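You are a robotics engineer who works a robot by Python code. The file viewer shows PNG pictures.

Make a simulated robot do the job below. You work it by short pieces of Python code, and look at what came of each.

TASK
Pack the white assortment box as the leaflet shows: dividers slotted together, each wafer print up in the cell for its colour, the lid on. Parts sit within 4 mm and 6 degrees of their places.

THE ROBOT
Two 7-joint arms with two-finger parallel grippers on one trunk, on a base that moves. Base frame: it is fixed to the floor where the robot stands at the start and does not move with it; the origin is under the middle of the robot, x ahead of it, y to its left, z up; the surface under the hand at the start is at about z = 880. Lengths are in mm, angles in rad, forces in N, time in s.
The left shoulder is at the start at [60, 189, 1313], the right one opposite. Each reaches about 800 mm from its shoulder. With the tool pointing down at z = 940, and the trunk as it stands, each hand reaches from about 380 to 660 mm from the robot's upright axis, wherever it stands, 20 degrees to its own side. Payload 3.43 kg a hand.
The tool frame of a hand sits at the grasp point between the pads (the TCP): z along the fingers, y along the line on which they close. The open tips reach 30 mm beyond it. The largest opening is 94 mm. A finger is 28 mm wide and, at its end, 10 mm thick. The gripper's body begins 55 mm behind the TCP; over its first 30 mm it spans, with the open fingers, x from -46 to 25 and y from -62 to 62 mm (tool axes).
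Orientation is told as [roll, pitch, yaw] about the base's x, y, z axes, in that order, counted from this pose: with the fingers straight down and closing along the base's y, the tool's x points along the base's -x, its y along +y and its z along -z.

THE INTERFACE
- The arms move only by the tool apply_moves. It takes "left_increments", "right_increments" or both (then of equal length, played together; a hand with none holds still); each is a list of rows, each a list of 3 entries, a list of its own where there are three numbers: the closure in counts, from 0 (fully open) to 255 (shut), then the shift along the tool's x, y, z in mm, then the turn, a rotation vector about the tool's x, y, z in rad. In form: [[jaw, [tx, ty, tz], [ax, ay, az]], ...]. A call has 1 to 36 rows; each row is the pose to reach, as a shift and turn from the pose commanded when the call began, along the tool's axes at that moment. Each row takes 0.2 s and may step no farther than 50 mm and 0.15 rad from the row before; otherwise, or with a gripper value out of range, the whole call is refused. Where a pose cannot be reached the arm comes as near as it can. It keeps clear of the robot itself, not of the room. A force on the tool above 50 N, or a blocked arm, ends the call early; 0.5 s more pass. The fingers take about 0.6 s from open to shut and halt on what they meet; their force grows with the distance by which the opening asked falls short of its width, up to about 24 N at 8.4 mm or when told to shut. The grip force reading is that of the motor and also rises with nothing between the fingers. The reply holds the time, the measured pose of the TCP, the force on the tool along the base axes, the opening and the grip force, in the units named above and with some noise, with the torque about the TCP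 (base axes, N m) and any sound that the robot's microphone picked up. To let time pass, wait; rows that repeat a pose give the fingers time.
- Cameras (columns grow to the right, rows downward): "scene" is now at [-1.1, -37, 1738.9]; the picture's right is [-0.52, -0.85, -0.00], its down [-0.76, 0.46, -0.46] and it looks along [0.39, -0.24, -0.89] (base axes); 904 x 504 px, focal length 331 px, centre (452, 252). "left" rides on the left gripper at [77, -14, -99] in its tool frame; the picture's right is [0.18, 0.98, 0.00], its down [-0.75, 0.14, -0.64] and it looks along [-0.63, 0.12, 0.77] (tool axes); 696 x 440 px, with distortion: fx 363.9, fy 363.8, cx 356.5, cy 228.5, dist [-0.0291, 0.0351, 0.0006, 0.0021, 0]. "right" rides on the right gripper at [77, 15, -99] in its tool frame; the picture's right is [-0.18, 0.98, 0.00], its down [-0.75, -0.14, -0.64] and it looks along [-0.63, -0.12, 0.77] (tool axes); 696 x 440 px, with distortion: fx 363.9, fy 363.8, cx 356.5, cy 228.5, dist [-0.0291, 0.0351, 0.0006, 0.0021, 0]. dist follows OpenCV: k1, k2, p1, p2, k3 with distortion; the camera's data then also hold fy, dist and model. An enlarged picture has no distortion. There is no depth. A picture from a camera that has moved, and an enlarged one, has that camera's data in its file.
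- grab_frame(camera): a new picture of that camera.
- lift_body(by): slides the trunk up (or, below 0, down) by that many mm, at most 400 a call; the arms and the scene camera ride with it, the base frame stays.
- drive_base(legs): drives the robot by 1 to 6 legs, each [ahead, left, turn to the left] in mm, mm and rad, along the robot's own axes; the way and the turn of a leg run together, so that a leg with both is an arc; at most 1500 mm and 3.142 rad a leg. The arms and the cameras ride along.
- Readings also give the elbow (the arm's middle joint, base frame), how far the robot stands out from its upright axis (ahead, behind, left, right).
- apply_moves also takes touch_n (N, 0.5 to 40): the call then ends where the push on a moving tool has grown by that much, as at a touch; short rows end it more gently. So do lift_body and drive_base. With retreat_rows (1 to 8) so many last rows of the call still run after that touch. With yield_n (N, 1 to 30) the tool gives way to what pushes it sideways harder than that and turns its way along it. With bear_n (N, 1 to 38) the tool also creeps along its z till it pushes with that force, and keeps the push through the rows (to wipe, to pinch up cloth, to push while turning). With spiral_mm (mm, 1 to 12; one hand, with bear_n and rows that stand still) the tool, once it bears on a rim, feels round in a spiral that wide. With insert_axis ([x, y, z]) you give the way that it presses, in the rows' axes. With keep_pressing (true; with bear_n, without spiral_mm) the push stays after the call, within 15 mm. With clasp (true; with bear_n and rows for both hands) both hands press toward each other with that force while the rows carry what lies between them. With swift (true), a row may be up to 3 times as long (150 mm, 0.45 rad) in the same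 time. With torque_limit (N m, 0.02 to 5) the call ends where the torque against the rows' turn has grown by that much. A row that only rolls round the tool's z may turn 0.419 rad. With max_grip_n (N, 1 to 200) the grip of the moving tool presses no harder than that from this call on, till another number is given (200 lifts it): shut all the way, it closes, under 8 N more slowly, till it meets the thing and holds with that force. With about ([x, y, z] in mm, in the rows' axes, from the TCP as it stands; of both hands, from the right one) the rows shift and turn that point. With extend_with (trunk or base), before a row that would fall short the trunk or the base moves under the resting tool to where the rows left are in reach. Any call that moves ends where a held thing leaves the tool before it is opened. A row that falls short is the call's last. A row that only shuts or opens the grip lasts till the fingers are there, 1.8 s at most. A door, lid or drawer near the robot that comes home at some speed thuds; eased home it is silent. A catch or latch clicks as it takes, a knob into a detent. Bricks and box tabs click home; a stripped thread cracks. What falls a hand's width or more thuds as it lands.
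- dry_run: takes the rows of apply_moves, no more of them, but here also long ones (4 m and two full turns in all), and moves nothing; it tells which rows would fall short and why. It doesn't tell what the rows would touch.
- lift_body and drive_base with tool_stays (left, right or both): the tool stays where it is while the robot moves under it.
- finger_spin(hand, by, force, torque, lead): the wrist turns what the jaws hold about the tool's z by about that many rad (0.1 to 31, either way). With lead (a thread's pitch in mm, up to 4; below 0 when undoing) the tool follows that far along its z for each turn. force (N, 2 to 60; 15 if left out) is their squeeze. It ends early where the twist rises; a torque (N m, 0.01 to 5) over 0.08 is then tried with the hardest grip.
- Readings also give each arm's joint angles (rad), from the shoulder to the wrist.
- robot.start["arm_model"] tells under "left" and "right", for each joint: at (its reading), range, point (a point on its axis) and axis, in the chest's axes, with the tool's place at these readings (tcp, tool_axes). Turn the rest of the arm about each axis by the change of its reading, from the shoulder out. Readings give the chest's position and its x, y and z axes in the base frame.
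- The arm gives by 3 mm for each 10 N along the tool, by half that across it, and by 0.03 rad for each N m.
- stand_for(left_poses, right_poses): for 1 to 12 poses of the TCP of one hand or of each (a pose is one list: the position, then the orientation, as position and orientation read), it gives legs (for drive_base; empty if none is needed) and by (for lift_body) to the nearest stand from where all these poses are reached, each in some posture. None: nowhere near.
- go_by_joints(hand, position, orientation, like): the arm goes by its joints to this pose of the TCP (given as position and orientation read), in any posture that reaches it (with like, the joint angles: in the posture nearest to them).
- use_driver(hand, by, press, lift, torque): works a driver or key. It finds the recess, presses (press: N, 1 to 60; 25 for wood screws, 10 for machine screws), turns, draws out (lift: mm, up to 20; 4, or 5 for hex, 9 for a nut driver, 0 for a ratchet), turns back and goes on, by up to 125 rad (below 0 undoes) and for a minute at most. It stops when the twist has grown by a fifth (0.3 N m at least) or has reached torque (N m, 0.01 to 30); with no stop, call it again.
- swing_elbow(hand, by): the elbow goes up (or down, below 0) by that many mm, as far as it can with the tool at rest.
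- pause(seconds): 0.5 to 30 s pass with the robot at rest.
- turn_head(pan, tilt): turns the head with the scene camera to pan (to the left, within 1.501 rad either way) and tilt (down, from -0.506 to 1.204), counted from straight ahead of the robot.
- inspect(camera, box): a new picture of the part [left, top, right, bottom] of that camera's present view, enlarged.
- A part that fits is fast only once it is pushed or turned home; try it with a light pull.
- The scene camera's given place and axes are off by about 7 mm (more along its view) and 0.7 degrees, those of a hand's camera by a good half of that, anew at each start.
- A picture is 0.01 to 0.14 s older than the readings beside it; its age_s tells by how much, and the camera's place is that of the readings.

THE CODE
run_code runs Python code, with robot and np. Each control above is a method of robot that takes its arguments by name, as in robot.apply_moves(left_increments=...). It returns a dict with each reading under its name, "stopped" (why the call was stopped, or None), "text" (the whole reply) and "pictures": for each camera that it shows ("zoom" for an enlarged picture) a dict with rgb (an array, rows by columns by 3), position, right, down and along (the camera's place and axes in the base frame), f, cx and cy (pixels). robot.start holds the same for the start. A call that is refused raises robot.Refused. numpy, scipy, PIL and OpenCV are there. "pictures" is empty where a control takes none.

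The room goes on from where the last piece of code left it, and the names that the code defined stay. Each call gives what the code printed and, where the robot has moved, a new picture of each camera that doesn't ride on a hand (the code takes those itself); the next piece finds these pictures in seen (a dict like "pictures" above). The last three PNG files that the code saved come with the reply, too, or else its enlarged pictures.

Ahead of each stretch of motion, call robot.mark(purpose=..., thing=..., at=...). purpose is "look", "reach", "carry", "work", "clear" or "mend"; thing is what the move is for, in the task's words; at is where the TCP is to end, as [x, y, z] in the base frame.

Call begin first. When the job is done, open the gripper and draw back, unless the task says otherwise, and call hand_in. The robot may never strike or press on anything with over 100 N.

Request:
begin()

```text
The code runs in /workdir/runs/start0.
time_s: 0.0
left_position: [348.8, -29.6, 1130.5]
left_orientation: [0.0, -0.002, -0.001]
left_wrist_force: [-0.3, -0.2, 0.3]
left_moment: [-0.03, 0.01, 0.0]
left_grip_width: 93.9
left_gripper_force: 0.0
left_joint angles: [-0.642, 0.394, 0.351, 1.871, 0.0, 0.524, 0.642]
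left_elbow: [216.8, 72.0, 1554.6]
right_position: [249.4, -377.7, 1173.6]
right_orientation: [0.001, -0.001, 0.0]
right_wrist_force: [-0.8, 0.2, -0.2]
right_moment: [0.01, 0.01, 0.0]
right_grip_width: 94.1
right_gripper_force: 0.1
right_joint angles: [0.784, 0.072, 0.354, 2.227, 0.0, 0.49, -0.784]
right_elbow: [138.5, -263.1, 1600.6]
trunk travel left (down, up): [-885.0, 105.0]
robot x, y, heading: [-2.3, 4.1, -0.001]
stands out: [404.0, 230.0, 279.0, 440.0]
chest position: [1.2, -2.2, 1312.6]
chest axes: [[1.0, 0.0, -0.0009], [0.0, 1.0, 0.0011], [0.0009, -0.0011, 1.0]]
head pan, tilt: [-0.548, 1.094]
at 0 s; pictures: scene
```

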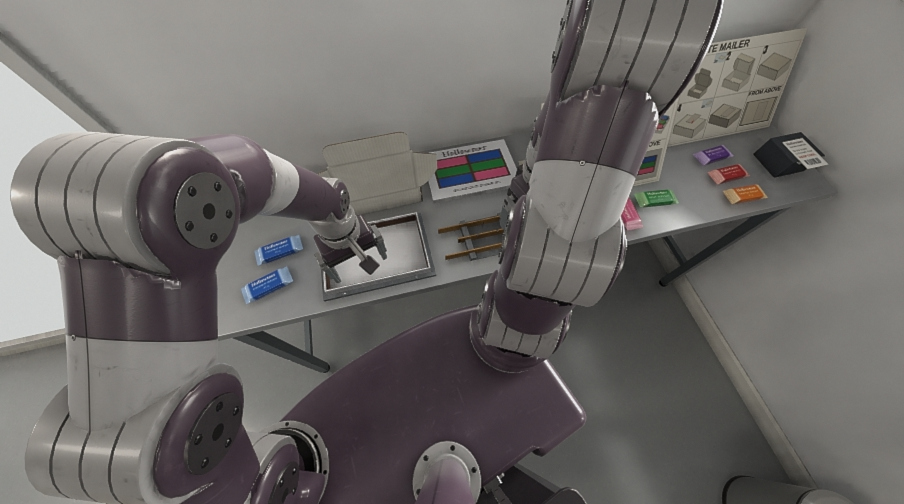

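```python
from PIL import Image
import json
def save(p,name):
    Image.fromarray(np.asarray(p['rgb']).astype(np.uint8)).save(name)
print(robot.start.keys())
print(robot.start['arm_model'])
for c in ['left','right']:
    r=robot.grab_frame(camera=c)
    p=r['pictures'][c]
    print({k:v for k,v in p.items() if k!='rgb'})
    save(p,c+'.png')
r=robot.inspect(camera='scene',box=[220,110,540,320])
print(r['text'])
p=r['pictures']['zoom']; print({k:v for k,v in p.items() if k!='rgb'},p['rgb'].shape)
save(p,'z.png')
```

```text
dict_keys(['stopped', 'text', 'time_s', 'left_position', 'left_orientation', 'left_wrist_force', 'left_moment', 'left_grip_width', 'left_gripper_force', 'left_joint angles', 'left_elbow', 'right_position', 'right_orientation', 'right_wrist_force', 'right_moment', 'right_grip_width', 'right_gripper_force', 'right_joint angles', 'right_elbow', 'trunk travel left (down, up)', 'robot x, y, heading', 'stands out', 'chest position', 'chest axes', 'head pan, tilt', 'pictures', 'arm_model'])
{'left': {'at': [-0.64246, 0.39444, 0.35151, 1.87012, 0.00052, 0.5229, 0.64176], 'range': [[-2.25147, 2.25147], [-0.31416, 2.70526], [-0.45379, 1.65806], [0.03491, 2.56563], [-2.86234, 2.86234], [-2.00713, 0.95993], [-3.00197, 3.00197]], 'point': [[58.9, 190.2, -99.8], [58.9, 190.3, 0.2], [107.6, 154.0, 146.9], [214.1, 74.3, 240.2], [273.0, 30.2, 182.8], [347.0, -25.3, 23.8], [347.2, -25.5, -46.2]], 'axis': [[-0.0009, 0.0011, 1.0], [0.5991, 0.8007, -0.0004], [0.5991, 0.8007, -0.0004], [0.5991, 0.8007, -0.0004], [-0.4024, 0.3016, 0.8643], [0.5987, 0.801, -0.0007], [-0.0028, 0.0029, 1.0]], 'slides': [False, False, False, False, False, False, False], 'tcp': [347.6, -25.9, -181.2], 'tool_axes': [[-1.0, 0.0001, -0.0028], [0.0001, 1.0, -0.0029], [0.0028, -0.0029, -1.0]]}, 'right':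 {'at': [0.78435, 0.07103, 0.35378, 2.22669, -0.00017, 0.48991, -0.78418], 'range': [[-2.25147, 2.25147], [-0.31416, 2.70526], [-0.45379, 1.65806], [0.03491, 2.56563], [-2.86234, 2.86234], [-2.00713, 0.95993], [-3.00197, 3.00197]], 'point': [[58.9, -187.4, -99.3], [58.9, -187.3, 0.7], [66.7, -195.1, 159.0], [135.3, -263.5, 289.5], [185.8, -313.9, 229.6], [247.2, -375.3, 67.4], [247.3, -375.4, -2.6]], 'axis': [[0.0009, -0.0011, -1.0], [0.7063, 0.7079, -0.0002], [0.7063, 0.7079, -0.0002], [0.7063, 0.7079, -0.0002], [0.3339, -0.3335, -0.8816], [0.7062, 0.708, -0.0003], [0.0009, -0.0012, -1.0]], 'slides': [False, False, False, False, False, False, False], 'tcp': [247.4, -375.5, -137.6], 'tool_axes': [[-1.0, 0.0, -0.0009], [0.0, 1.0, -0.0012], [0.0009, -0.0012, -1.0]]}}
{'position': array([ 271.3,  -42.8, 1230. ]), 'right': array([-1.835e-01,  9.830e-01, -1.000e-04]), 'down': array([0.7535, 0.1407, 0.6421]), 'along': array([ 0.6312,  0.1177, -0.7666]), 'f': 363.9, 'cx': 356.5, 'cy': 228.5, 'fy': 363.8, 'dist': array([-0.0291,  0.0351,  0.0006,  0.0021,  0.    ]), 'model': 'radial', 'age_s': 0.02}
{'position': array([ 171.7, -365. , 1273.2]), 'right': array([1.847e-01, 9.828e-01, 7.000e-04]), 'down': array([ 0.7536, -0.142 ,  0.6419]), 'along': array([ 0.6309, -0.118 , -0.7668]), 'f': 363.9, 'cx': 356.5, 'cy': 228.5, 'fy': 363.8, 'dist': array([-0.0291,  0.0351,  0.0006,  0.0021,  0.    ]), 'model': 'radial', 'age_s': 0.025}
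2.40 times; it has an f, cx and cy of its own
{'position': array([-1.1000e+00, -3.7000e+01,  1.7389e+03]), 'right': array([-5.211e-01, -8.535e-01, -5.000e-04]), 'down': array([-0.7585,  0.4634, -0.4582]), 'along': array([ 0.3913, -0.2384, -0.8889]), 'f': 794.6, 'cx': 624.8, 'cy': 340.8, 'age_s': 0.026} (504, 904, 3)
at 0 s; pictures: left.png, right.png, z.png
```

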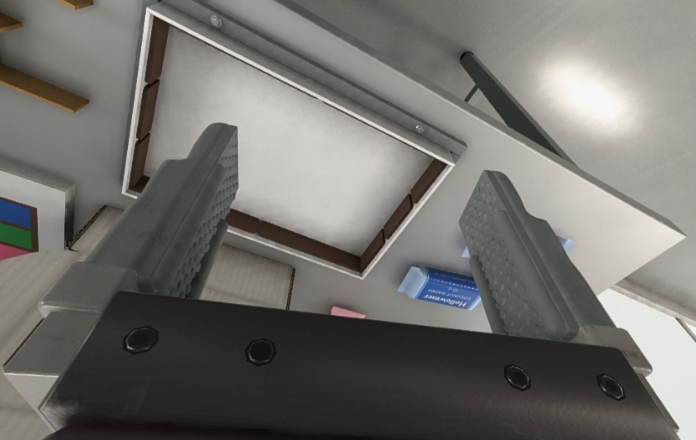

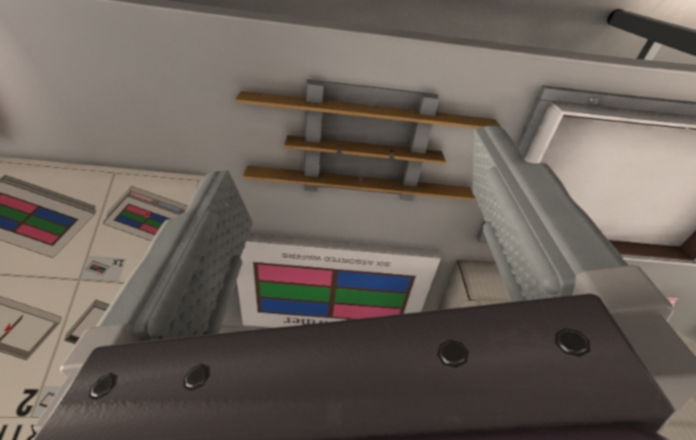

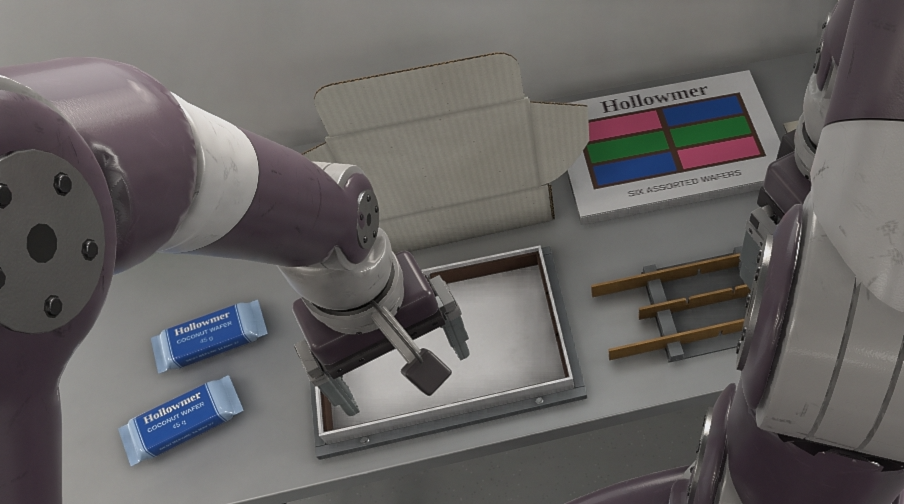

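```python
def zoom(cam,box,name,rot=False):
    r=robot.inspect(camera=cam,box=box)
    p=r['pictures']['zoom']
    a=np.asarray(p['rgb']).astype(np.uint8)
    if rot: a=a[::-1,::-1]
    Image.fromarray(a).save(name)
    return p
z1=zoom('scene',[600,20,860,240],'z1.png')
z2=zoom('right',[0,150,240,440],'z2.png',True)
z3=zoom('right',[220,60,520,220],'z3.png')
```

```text
at 0 s; pictures: z1.png, z2.png, z3.png
```

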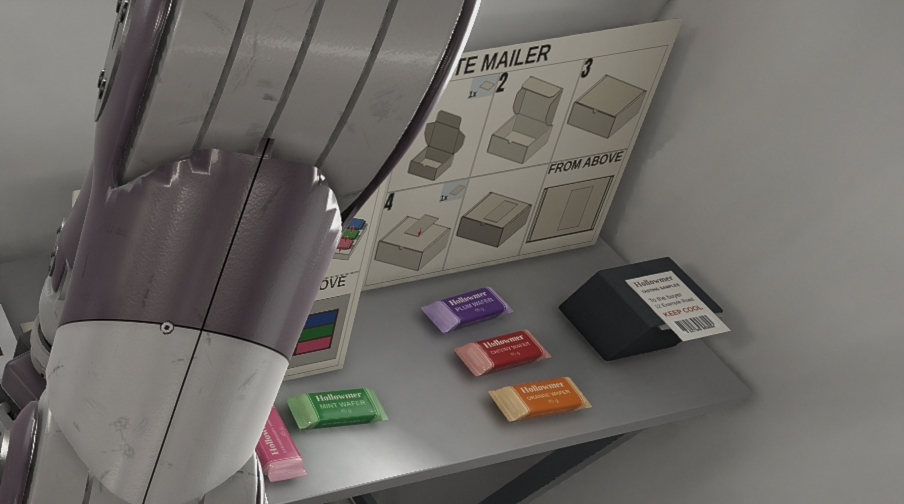

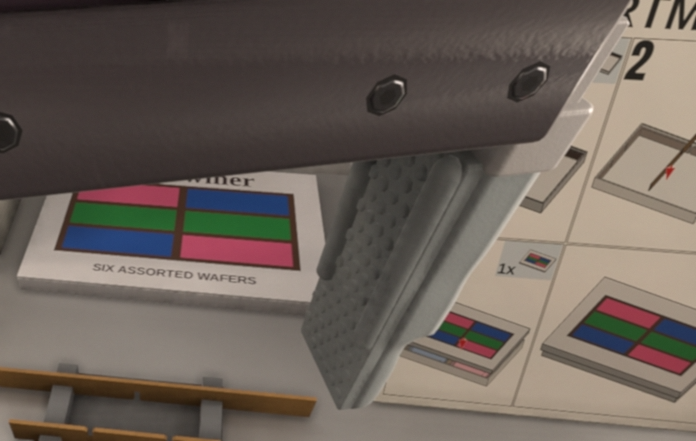

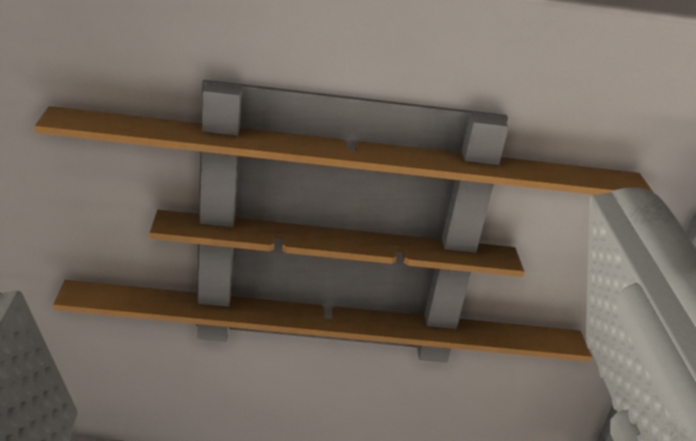

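```python
import cv2
from scipy.spatial.transform import Rotation as Rot
def ray(p,u,v):
    if 'dist' in p and p.get('dist') is not None:
        K=np.array([[p['f'],0,p['cx']],[0,p.get('fy',p['f']),p['cy']],[0,0,1]])
        x,y=cv2.undistortPoints(np.array([[[u,v]]],float),K,np.array(p['dist']))[0,0]
    else:
        x=(u-p['cx'])/p['f']; y=(v-p['cy'])/p['f']
    d=np.array(p['right'])*x+np.array(p['down'])*y+np.array(p['along'])
    return np.array(p['position'],float),d/np.linalg.norm(d)
def hit(p,u,v,z):
    o,d=ray(p,u,v); return o+d*(z-o[2])/d[2]
def proj(p,P):
    P=np.asarray(P,float); d=P-np.array(p['position'])
    zc=d@np.array(p['along']); x=d@np.array(p['right'])/zc; y=d@np.array(p['down'])/zc
    if 'dist' in p and p.get('dist') is not None:
        k1,k2,p1,p2,k3=p['dist']; r2=x*x+y*y; g=1+k1*r2+k2*r2*r2+k3*r2**3
        x,y=x*g+2*p1*x*y+p2*(r2+2*x*x), y*g+p1*(r2+2*y*y)+2*p2*x*y
    return np.stack([p['f']*x+p['cx'],p.get('fy',p['f'])*y+p['cy']],-1)
def tri(obs):
    A=np.zeros((3,3));b=np.zeros(3);rs=[]
    for p,u,v in obs:
        o,d=ray(p,u,v);M=np.eye(3)-np.outer(d,d);A+=M;b+=M@o;rs.append((o,M))
    X=np.linalg.solve(A,b)
    return X,[round(float(np.linalg.norm(M@(X-o))),2) for o,M in rs]
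def ortho(p,x0,x1,y0,y1,z,s,name,grid=50):
    # up=+x, left=+y
    H=int((x1-x0)*s);W=int((y1-y0)*s)
    xs=x1-np.arange(H)/s; ys=y1-np.arange(W)/s
    P=np.stack([xs[:,None]+0*ys[None],ys[None]+0*xs[:,None],np.full((H,W),z)],-1)
    uv=proj(p,P).astype(np.float32)
    im=cv2.remap(np.ascontiguousarray(p['rgb']).astype(np.uint8),uv[...,0],uv[...,1],cv2.INTER_CUBIC)
    raw=im.copy()
    if grid:
        ov=im.copy()
        for x in np.arange(np.ceil(x0/grid)*grid,x1,grid):
            r=int(round((x1-x)*s));cv2.line(ov,(0,r),(W,r),(255,255,0),1);cv2.putText(im,str(int(x)),(2,r-2),0,0.4,(255,0,0),1);cv2.putText(ov,str(int(x)),(2,r-2),0,0.4,(255,0,0),1)
        for y in np.arange(np.ceil(y0/grid)*grid,y1,grid):
            c=int(round((y1-y)*s));cv2.line(ov,(c,0),(c,H),(255,255,0),1);cv2.putText(im,str(int(y)),(c+2,12),0,0.4,(255,0,0),1);cv2.putText(ov,str(int(y)),(c+2,12),0,0.4,(255,0,0),1)
        im=cv2.addWeighted(im,0.7,ov,0.3,0)
    if name: Image.fromarray(im).save(name)
    return raw
S0=robot.grab_frame(camera='scene')['pictures']['scene']
L0=robot.grab_frame(camera='left')['pictures']['left']
R0=robot.grab_frame(camera='right')['pictures']['right']
ortho(S0,-250,750,-1100,400,880,0.9,'o1.png',100)
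zA=zoom('scene',[300,190,450,310],'z1.png')
zB=zoom('left',[100,0,500,290],'z2.png')
```

```text
at 0 s; pictures: o1.png, z1.png, z2.png
```

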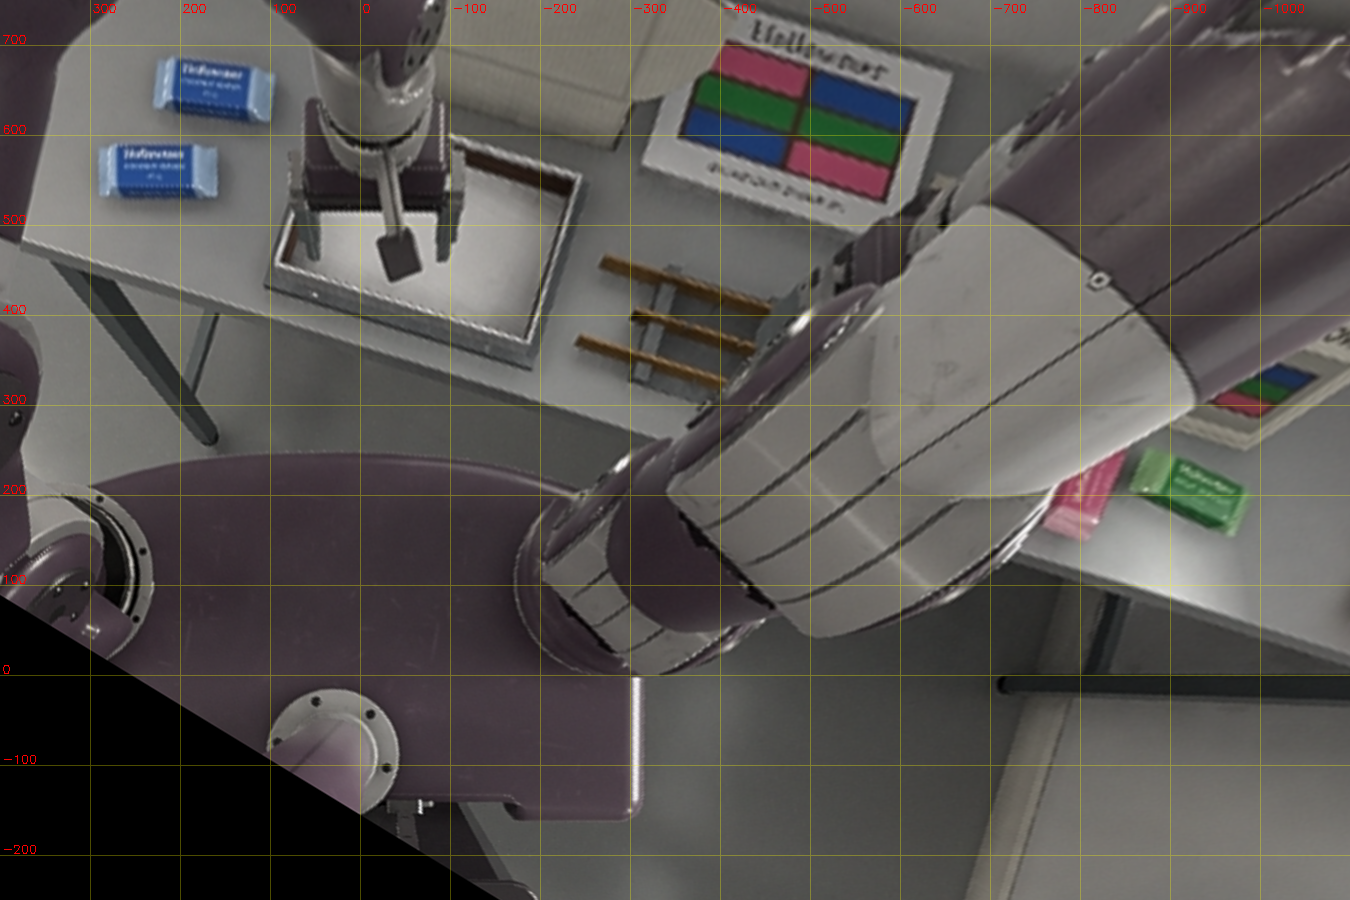

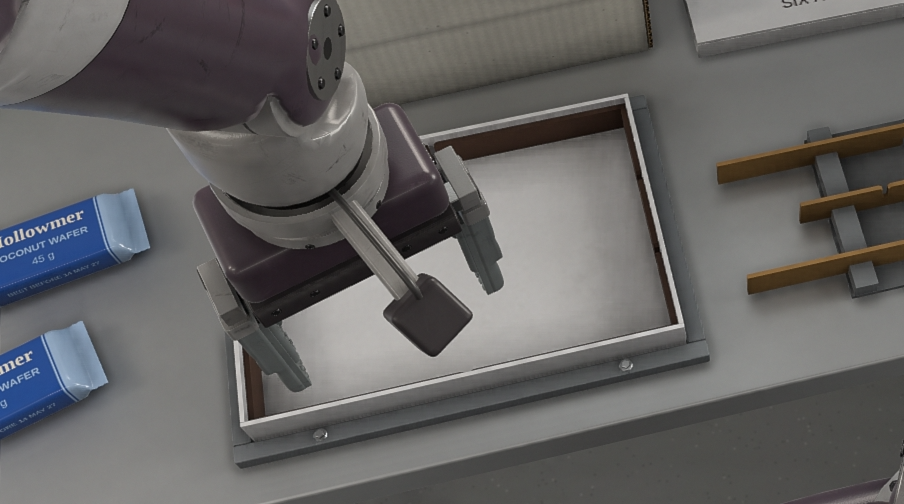

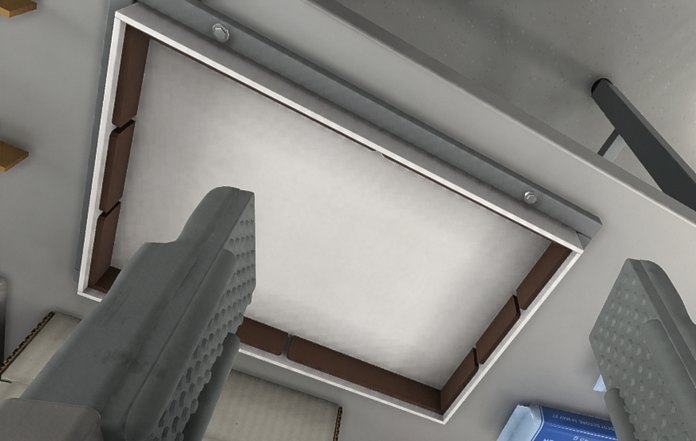

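```python
import time,pickle
R0T=np.diag([-1.,1,-1])
def Rtool(rpy): return Rot.from_euler('xyz',rpy).as_matrix()@R0T
def rpy_of(R): return Rot.from_matrix(R@R0T).as_euler('xyz')
def hires(cam,k=4,box=None):
    W,H=(904,504) if cam=='scene' else (696,440)
    g=robot.grab_frame(camera=cam); p0=g['pictures'][cam]
    if box is None: box=[0,0,W,H]
    tw,th=W/k,H/k
    nx=max(1,int(np.ceil((box[2]-box[0]-tw)/(tw*0.92)))+1); ny=max(1,int(np.ceil((box[3]-box[1]-th)/(th*0.92)))+1)
    F=p0['f']*k; cx=(p0['cx']-box[0])*k; cy=(p0['cy']-box[1])*k
    OW,OH=int((box[2]-box[0])*k),int((box[3]-box[1])*k)
    acc=np.zeros((OH,OW,3),np.float32); wt=np.zeros((OH,OW),np.float32); ps=[]
    for y in np.linspace(box[1],max(box[1],box[3]-th),ny):
        for x in np.linspace(box[0],max(box[0],box[2]-tw),nx):
            x=min(x,W-tw);y=min(y,H-th)
            r=robot.inspect(camera=cam,box=[int(x),int(y),int(x+tw),int(y+th)]); p=r['pictures']['zoom']; ps.append(p)
            s=F/p['f']; M=np.array([[s,0,cx-s*p['cx']],[0,s,cy-s*p['cy']]])
            a=np.asarray(p['rgb']).astype(np.float32); h,w=a.shape[:2]
            m=np.minimum(np.minimum(np.arange(w),np.arange(w)[::-1])[None],np.minimum(np.arange(h),np.arange(h)[::-1])[:,None]).astype(np.float32).clip(0,20)+0.01
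            mw=cv2.warpAffine(m,M,(OW,OH)); acc+=cv2.warpAffine(a,M,(OW,OH),borderMode=cv2.BORDER_REPLICATE)*mw[...,None]; wt+=mw
    out={k_:np.mean([q[k_] for q in ps],0) for k_ in ['position','right','down','along']}
    out.update(rgb=(acc/np.maximum(wt,1e-6)[...,None]).clip(0,255).astype(np.uint8),f=F,cx=cx,cy=cy,cam=cam,sd=np.std([q['position'] for q in ps],0))
    return out
t=time.time()
g=robot.grab_frame(camera='left'); print(g.keys(), g['text'])
V={}
V['L0']=hires('left',3); print(time.time()-t,V['L0']['sd'])
V['R0']=hires('right',3)
V['S0']=hires('scene',5,[210,100,720,330]); print(time.time()-t)
save(V['L0'],'a.png');save(V['R0'],'b.png');save(V['S0'],'c.png')
```

```text
dict_keys(['stopped', 'text', 'taken', 'pictures']) taken
16.04806351661682 [5.68434189e-14 7.10542736e-15 0.00000000e+00]
40.77252650260925
at 0 s; pictures: none, as the robot has not moved
```

View /workdir/runs/start0/a.png

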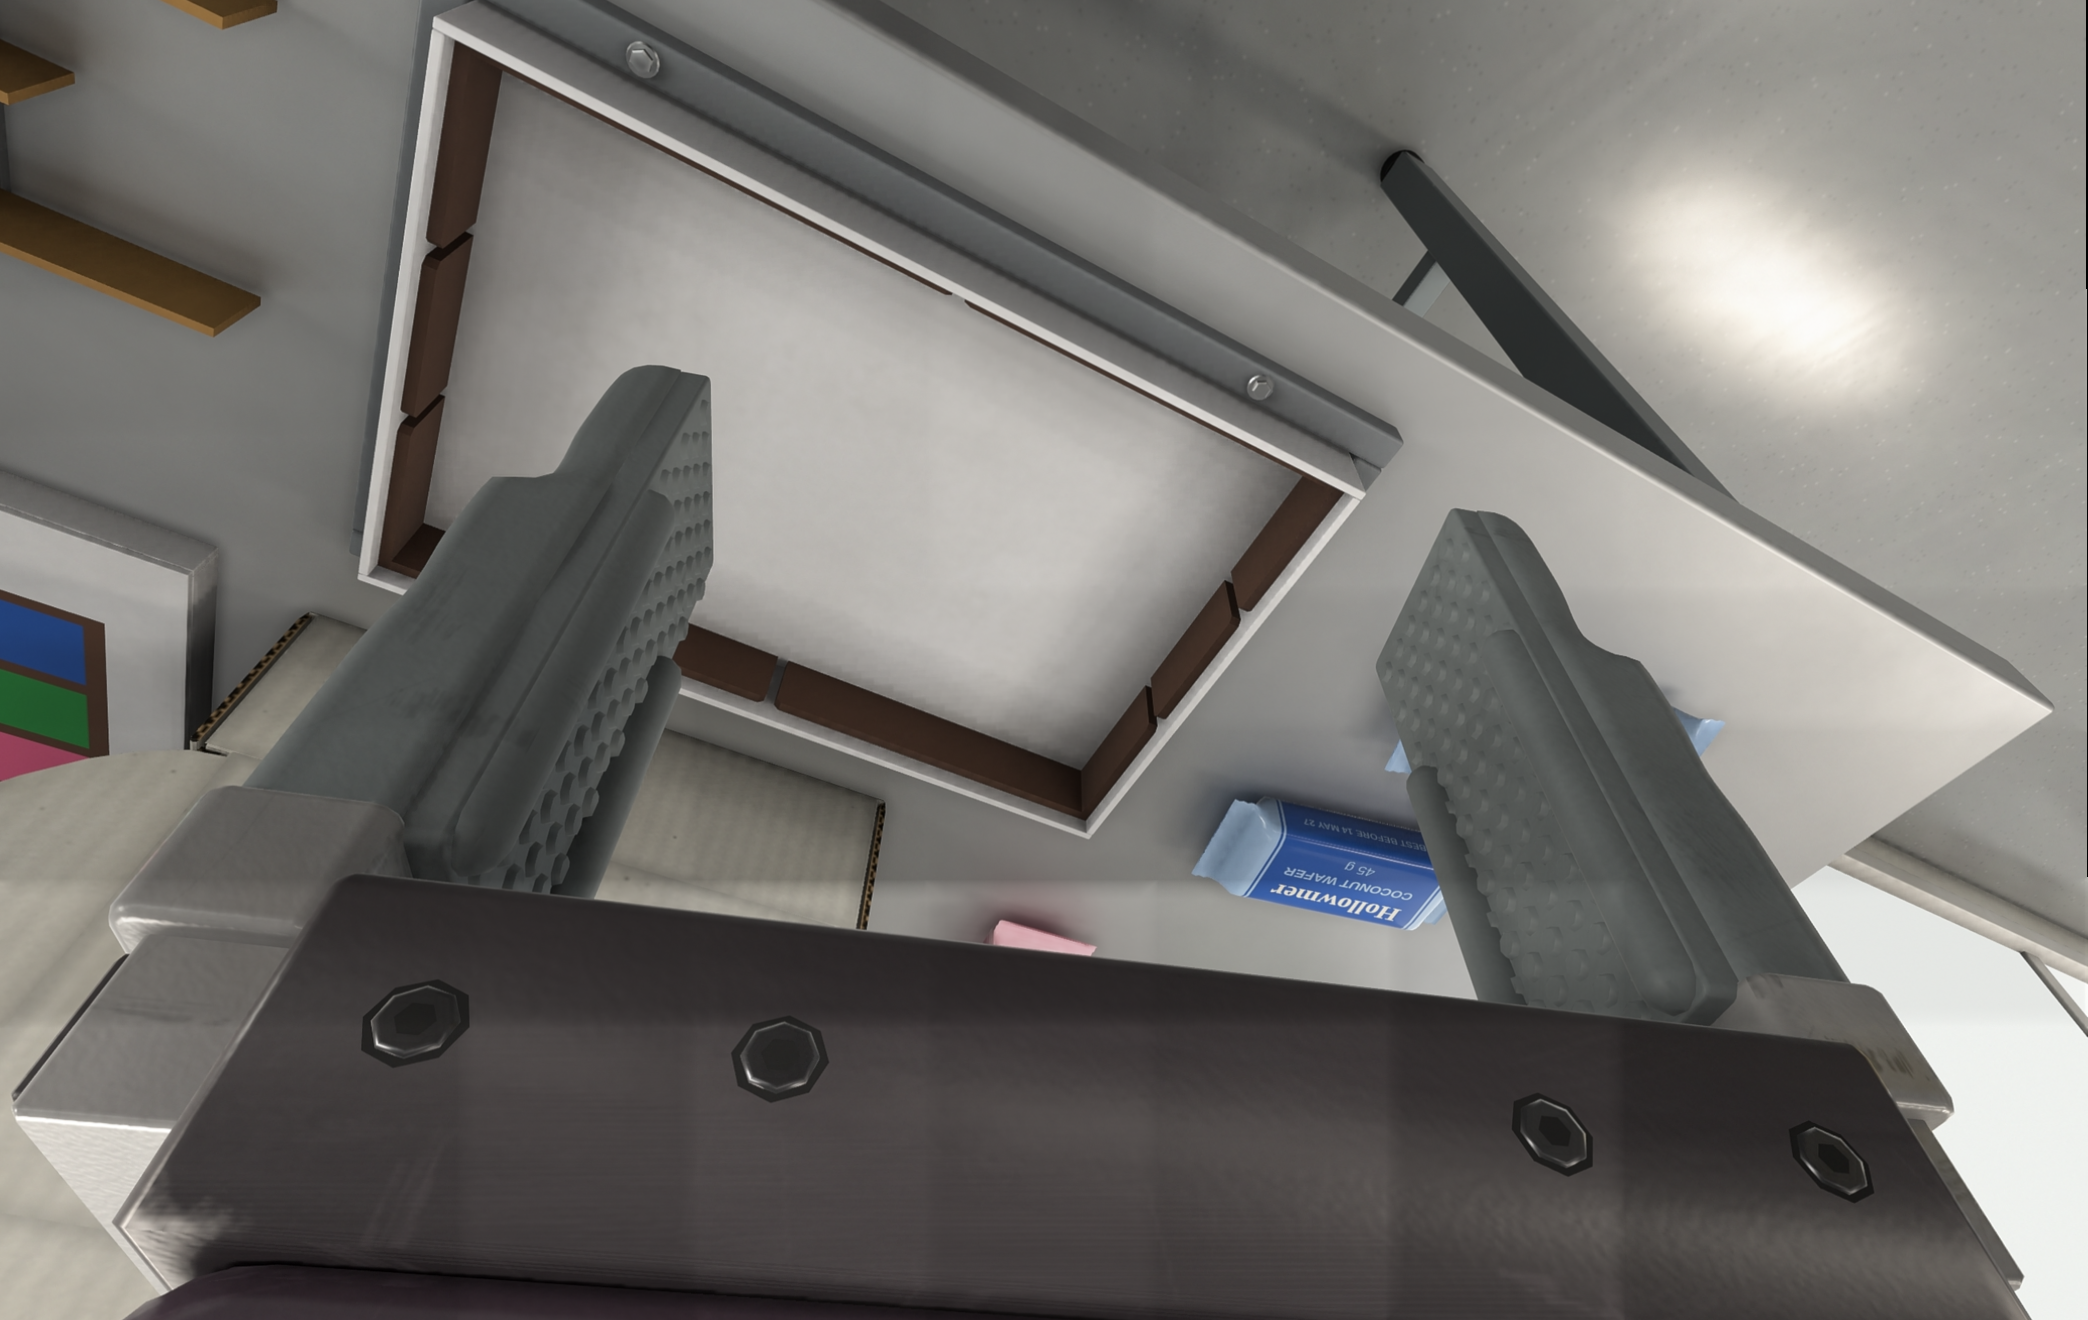

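View /workdir/runs/start0/b.png

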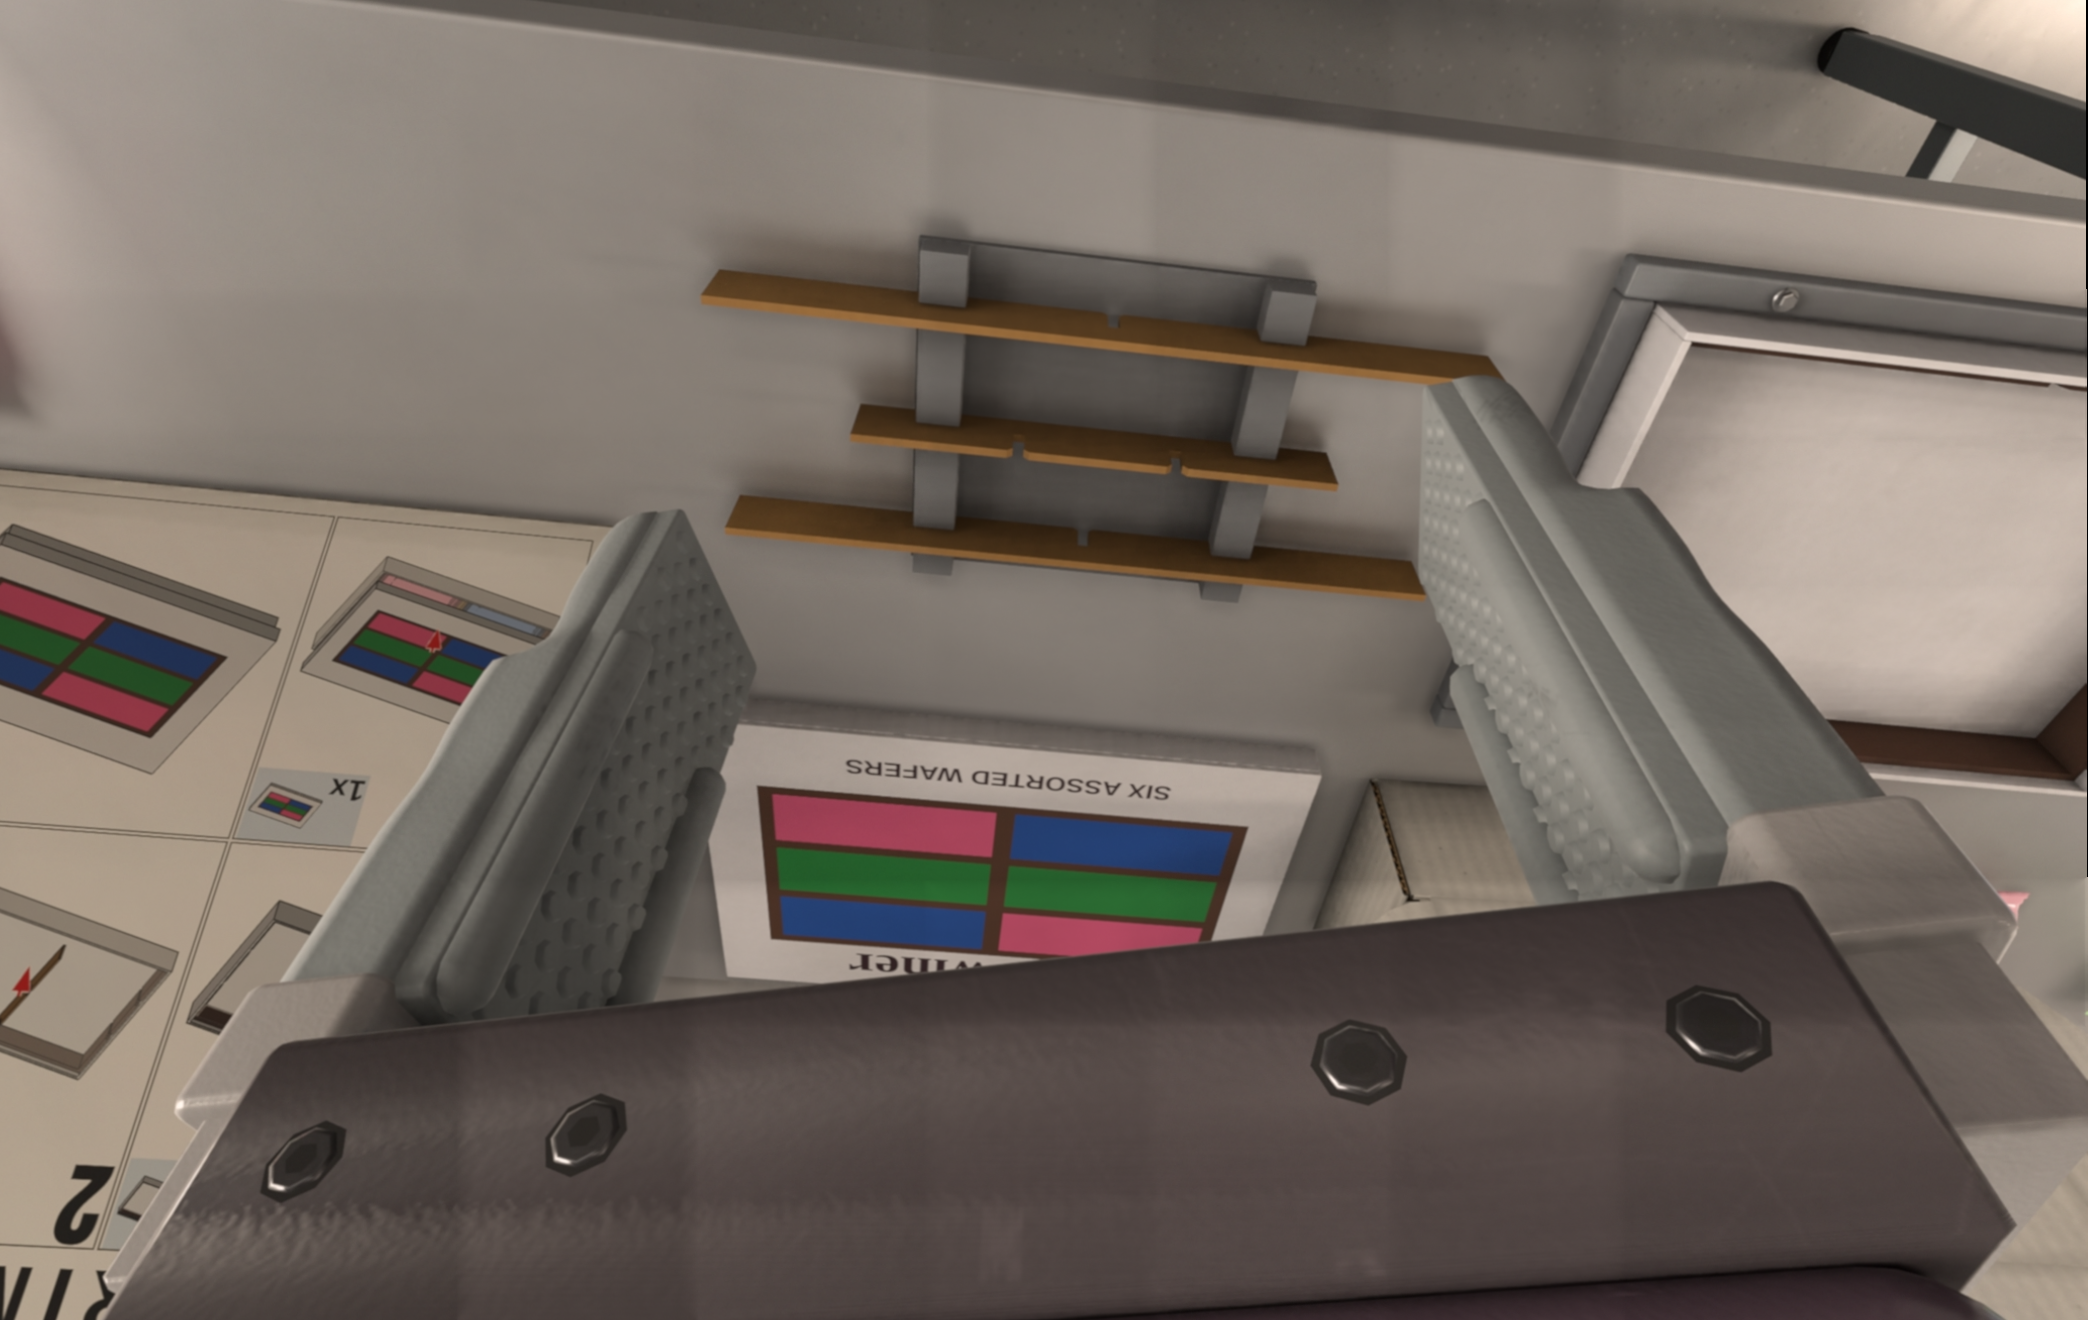

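View /workdir/runs/start0/c.png

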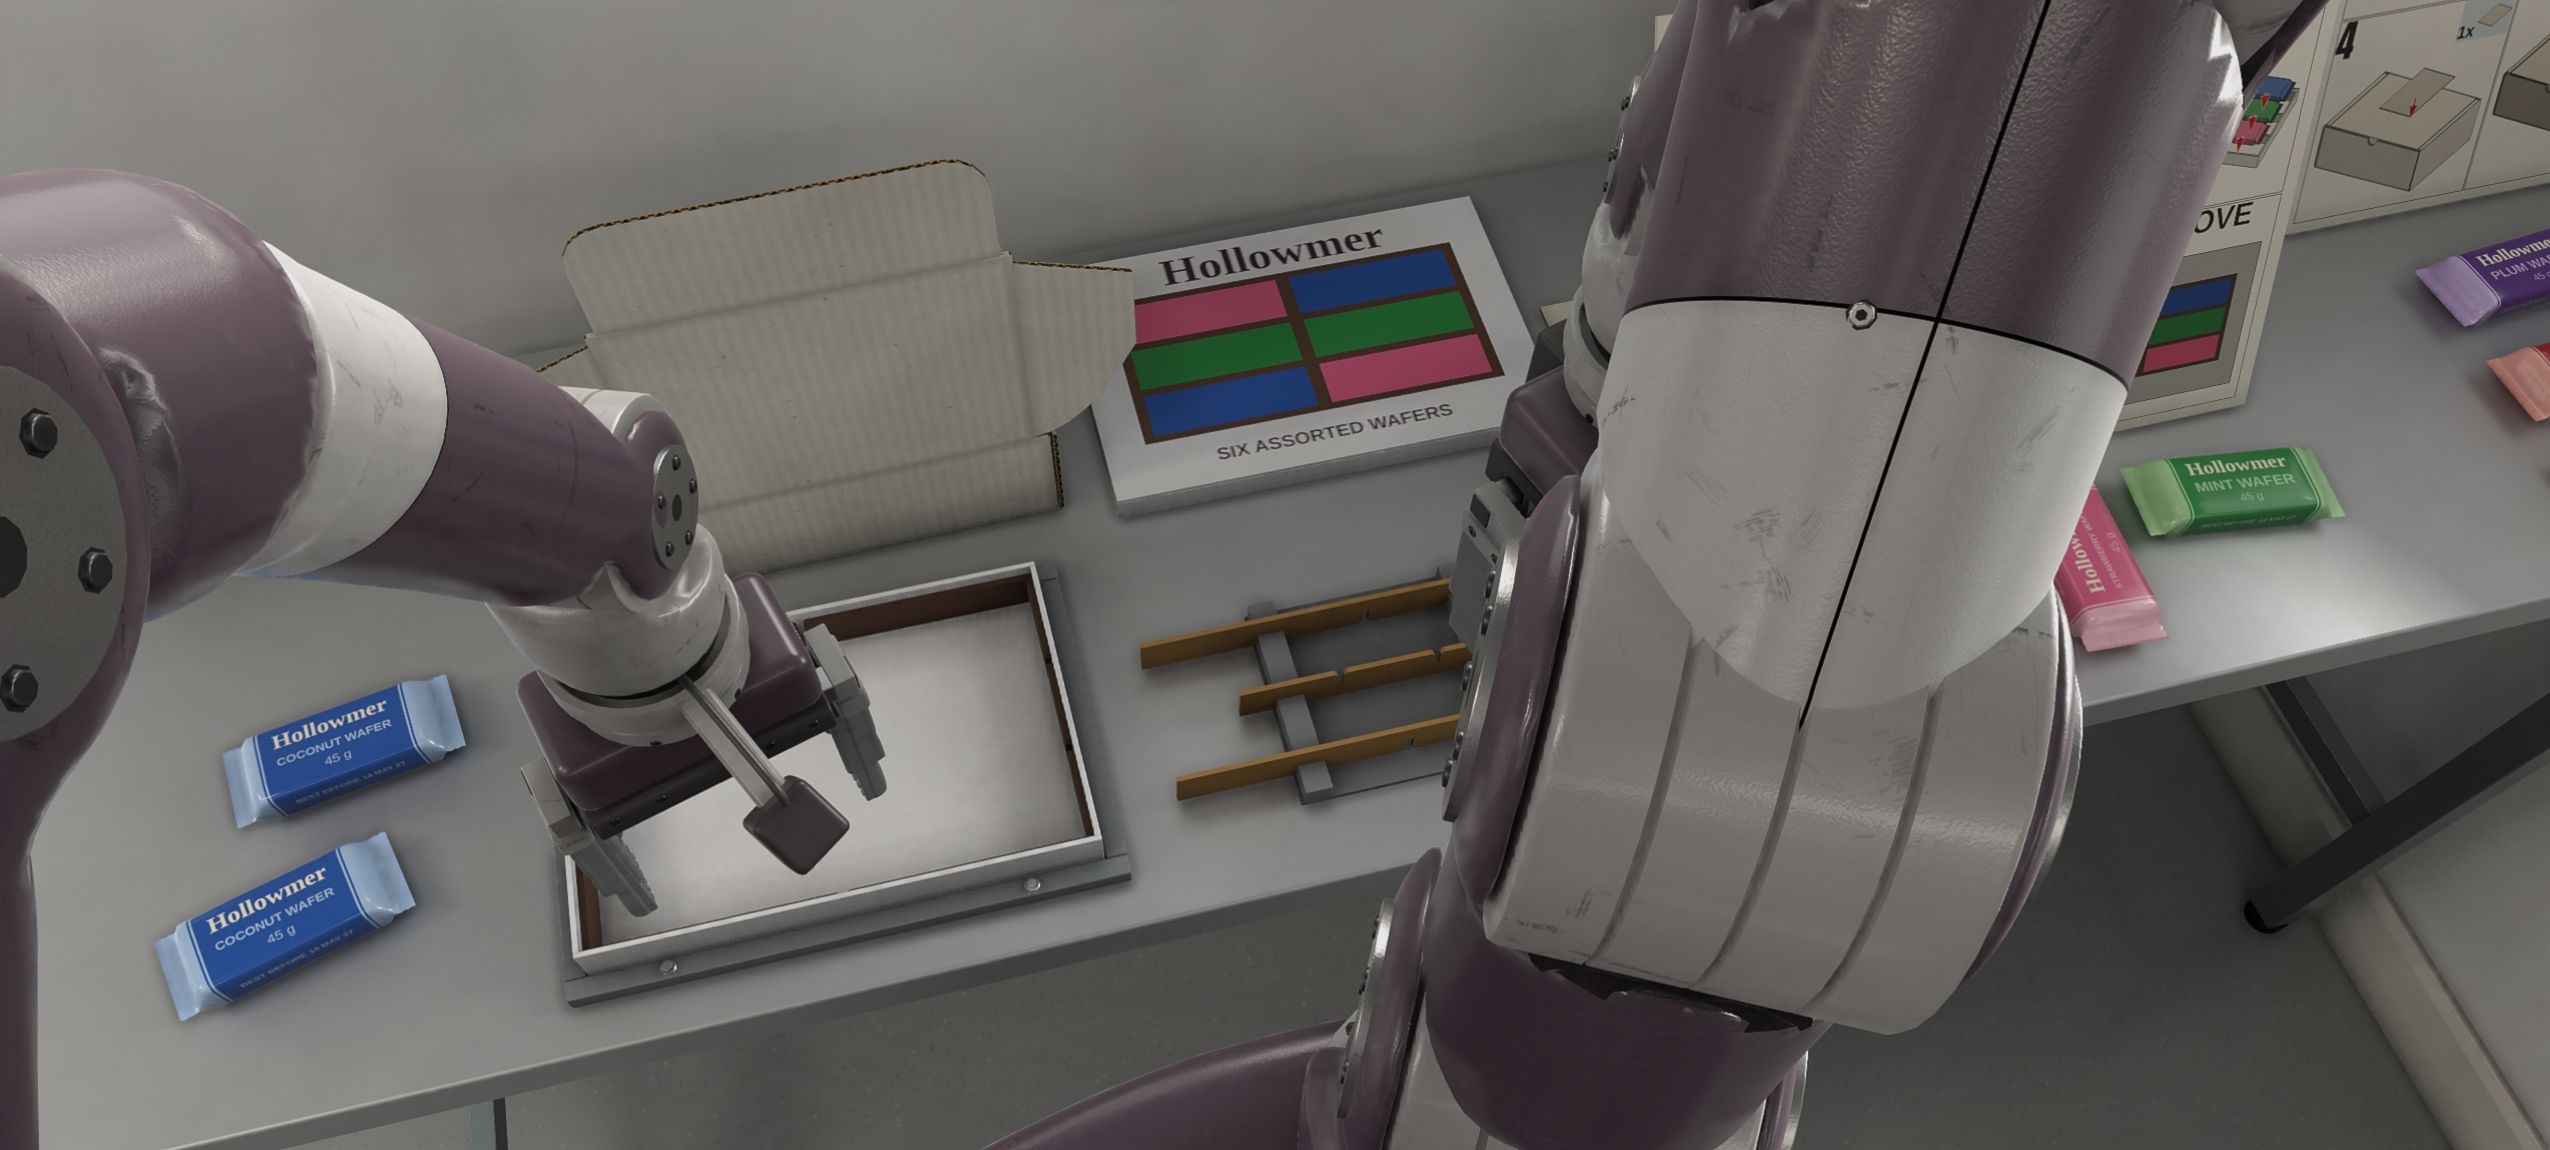

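```python
OBS={
'NR':{'L0':(434,18),'R0':(1686,335),'S0':(1102,837)},
'NL':{'L0':(1366,494),'S0':(573,960)},
'FL':{'L0':(1088,838)},
'FR':{'L0':(358,578),'S0':(1035,562)},
'BR':{'L0':(641,61),'R0':(1783,300),'S0':(1033,883)},
'BL':{'L0':(1261,387),'S0':(668,966)},
'lfLt':{'L0':(213,332),'S0':(1141,647)},
'lfLb':{'L0':(260,297),'S0':(1143,669),'R0':(1412,562)},
'sLt':{'L0':(8,99),'S0':(1239,694),'R0':(1338,486)},
'sLb':{'L0':(73,73),'S0':(1241,715),'R0':(1326,453)},
'lnLt':{'L0':(223,25),'S0':(1177,779)},
'lnLb':{'S0':(1179,800),'R0':(1489,357),'L0':(276,2)},
'lidNL':{'L0':(190,574),'R0':(1322,775),'S0':(1117,502)},
'lidFR':{'R0':(727,976),'S0':(1469,197)},
'prNL':{'L0':(104,623),'R0':(1247,827),'S0':(1146,443)},
'prNR':{'R0':(758,786),'S0':(1504,374)},
'prFR':{'R0':(771,938),'S0':(1450,243)},
'mNRb':{'L0':(311,613),'R0':(1372,781),'S0':(1062,506)},
'mNRt':{'L0':(195,742),'R0':(1408,900),'S0':(1056,434)},
'railR':{'R0':(1626,258),'S0':(1131,873)},
'railL':{'L0':(1403,440),'S0':(567,1002)},
}
for k,o in OBS.items():
    if len(o)>1:
        X,e=tri([(V[v],*uv) for v,uv in o.items()]); print(k,X.round(1),e)
for nm,h in [('L0','left'),('R0','right')]:
    V[nm]['tp']=np.array(robot.start[h+'_position']);V[nm]['tR']=Rtool(robot.start[h+'_orientation'])
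    p=V[nm];print(p['tR'].T@(p['position']-p['tp']),(p['tR'].T@np.c_[p['right'],p['down'],p['along']]).T.round(4))
    q=robot.start['pictures']; print(q.keys())
print(robot.start['left_position'],robot.start['left_orientation'])
print(hit(V['L0'],1045,935,890))
```

```text
NR [ 349.6 -186.5  917.6] [4.09, 3.16, 4.25]
NL [441.2  92.4 900.8] [1.54, 1.54]
FR [ 514.7 -233.9  934.5] [2.03, 2.03]
BR [ 355.2 -144.   893.9] [3.9, 2.49, 4.01]
BL [418.2  50.9 884.6] [2.89, 2.89]
lfLt [ 435.6 -257.8  930.9] [1.08, 1.08]
lfLb [ 445.8 -267.9  888.2] [3.68, 4.92, 3.54]
sLt [ 389.4 -300.7  913. ] [3.65, 5.75, 3.74]
sLb [ 388.3 -301.1  888.4] [3.6, 5.0, 3.62]
lnLt [ 354.  -232.2  930.4] [0.28, 0.28]
lnLb [ 360.1 -241.2  887.9] [4.51, 3.32, 3.68]
lidNL [ 550.1 -311.5  902.6] [3.44, 3.77, 5.57]
lidFR [ 646.1 -645.2  905.2] [4.96, 4.96]
prNL [ 578.8 -349.3  903.8] [3.38, 3.65, 5.56]
prNR [ 514.  -579.3  895.6] [4.57, 4.57]
prFR [ 620.  -610.4  903.2] [4.59, 4.59]
mNRb [ 576.3 -285.4  885.6] [3.83, 3.49, 5.17]
mNRt [ 574.5 -285.5  960.6] [2.64, 4.2, 4.38]
railR [ 340.8 -193.   874.2] [0.5, 0.5]
railL [430.2 106.9 879.5] [2.63, 2.63]
[ 77.28760641 -13.27749339 -99.65477442] [[ 1.845e-01  9.828e-01 -3.000e-04]
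 [-7.546e-01  1.415e-01 -6.406e-01]
 [-6.295e-01  1.183e-01  7.679e-01]]
dict_keys(['scene', 'right', 'left'])
[ 77.60036117  12.79967128 -99.66490035] [[-1.847e-01  9.828e-01  5.000e-04]
 [-7.542e-01 -1.414e-01 -6.413e-01]
 [-6.301e-01 -1.188e-01  7.673e-01]]
dict_keys(['scene', 'right', 'left'])
[348.8, -29.6, 1130.5] [0.0, -0.002, -0.001]
[714.24307643  27.29824901 890.        ]
at 0 s; pictures: none, as the robot has not moved
```

```python
TH=np.radians(-16.8); nA=np.array([np.cos(TH),np.sin(TH),0]); nL=np.array([-np.sin(TH),np.cos(TH),0])
def al(P): return np.array([P@nA,P@nL,P[2]]).round(1)
mNL=hit(V['L0'],884,801,881); mNR=hit(V['L0'],311,613,881); print('mailer',mNL,mNR,al(mNL),al(mNR))
def hitpl(p,u,v,n,d):
    o,r=ray(p,u,v); return o+r*(d-o@n)/(r@n)
for z in [1060,1080,1100,1120]:
    print(z,al(hit(V['S0'],1008,255,z)),al(hit(V['S0'],590,335,z)),al(hit(V['S0'],1133,270,z)))
for z in [1120,1140,1160,1180]:
    print(z,al(hit(V['S0'],985,160,z)),al(hit(V['S0'],560,232,z)))
print(al(hit(V['S0'],1056,434,960)))
for k in ['NR','NL','FL','FR']: print(k,al(hit(V['L0'],*OBS[k]['L0'],913)))
CAMOFF={'left':np.array([77.3,-14.5,-99.4]),'right':np.array([77.3,14.5,-99.4])}
def ortho_n(M):
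    U,_,Vt=np.linalg.svd(M);return U@Vt
CAMR={'left':ortho_n(np.array([[.1845,.9828,0],[-.7544,.1415,-.641],[-.6298,.1184,.7676]]).T),
      'right':ortho_n(np.array([[-.1845,.9828,0],[-.7544,-.1415,-.641],[-.6298,-.1184,.7676]]).T)}
def pose_from_pic(p,h):
    Rc=ortho_n(np.c_[p['right'],p['down'],p['along']]); R=Rc@CAMR[h].T
    return np.array(p['position'])-R@CAMOFF[h],R
def campose(h):
    return pose_from_pic(robot.grab_frame(camera=h)['pictures'][h],h)
for h in ['left','right']:
    p,R=campose(h); print(h,p.round(2),rpy_of(R).round(4))
    p,R=pose_from_pic(robot.start['pictures'][h],h); print(h,p.round(2),rpy_of(R).round(4))
d=robot.dry_run(right_increments=[[170,[-115,0,150],[0,0,1.86]],[170,[-115,0,250],[0,0,1.86]]],left_increments=[[0,[-170,250,30],[0,0,1.57]],[0,[-200,250,200],[0,0,1.57]]])
print(d)
```

```text
mailer [642.00435782 -60.00599984 881.        ] [ 576.94567568 -290.63657547  881.        ] [631.9 128.1 881. ] [ 636.3 -111.5  881. ]
1060 [ 677.3  -95.1 1060. ] [ 677.7  131.3 1060. ] [ 649.4 -158.8 1060. ]
1080 [ 657.6  -93.4 1080. ] [ 658.   126.3 1080. ] [ 630.5 -155.2 1080. ]
1100 [ 637.9  -91.6 1100. ] [ 638.3  121.4 1100. ] [ 611.7 -151.5 1100. ]
1120 [ 618.3  -89.9 1120. ] [ 618.6  116.5 1120. ] [ 592.8 -147.9 1120. ]
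1120 [ 685.7  -91.3 1120. ] [ 690.4  125.3 1120. ]
1140 [ 663.8  -89.5 1140. ] [ 668.4  120.1 1140. ]
1160 [ 642.   -87.7 1160. ] [ 646.4  114.9 1160. ]
1180 [ 620.1  -86.  1180. ] [ 624.4  109.7 1180. ]
[ 630.2 -103.3  960. ]
NR [387.4 -82.2 913. ]
NL [389.6 208.5 913. ]
FL [580.  205.8 913. ]
FR [578.8 -84.2 913. ]
left [ 348.77  -28.37 1130.72] [ 0.0001 -0.0016 -0.0011]
left [ 348.77  -28.37 1130.72] [ 0.0001 -0.0016 -0.0011]
right [ 249.13 -379.46 1173.9 ] [ 0.0005 -0.0013 -0.0002]
right [ 249.13 -379.46 1173.9 ] [ 0.0005 -0.0013 -0.0002]
{'stopped': None, 'text': 'every row is in reach', 'every row is in reach': '', 'pictures': {}}
at 0 s; pictures: scene
```

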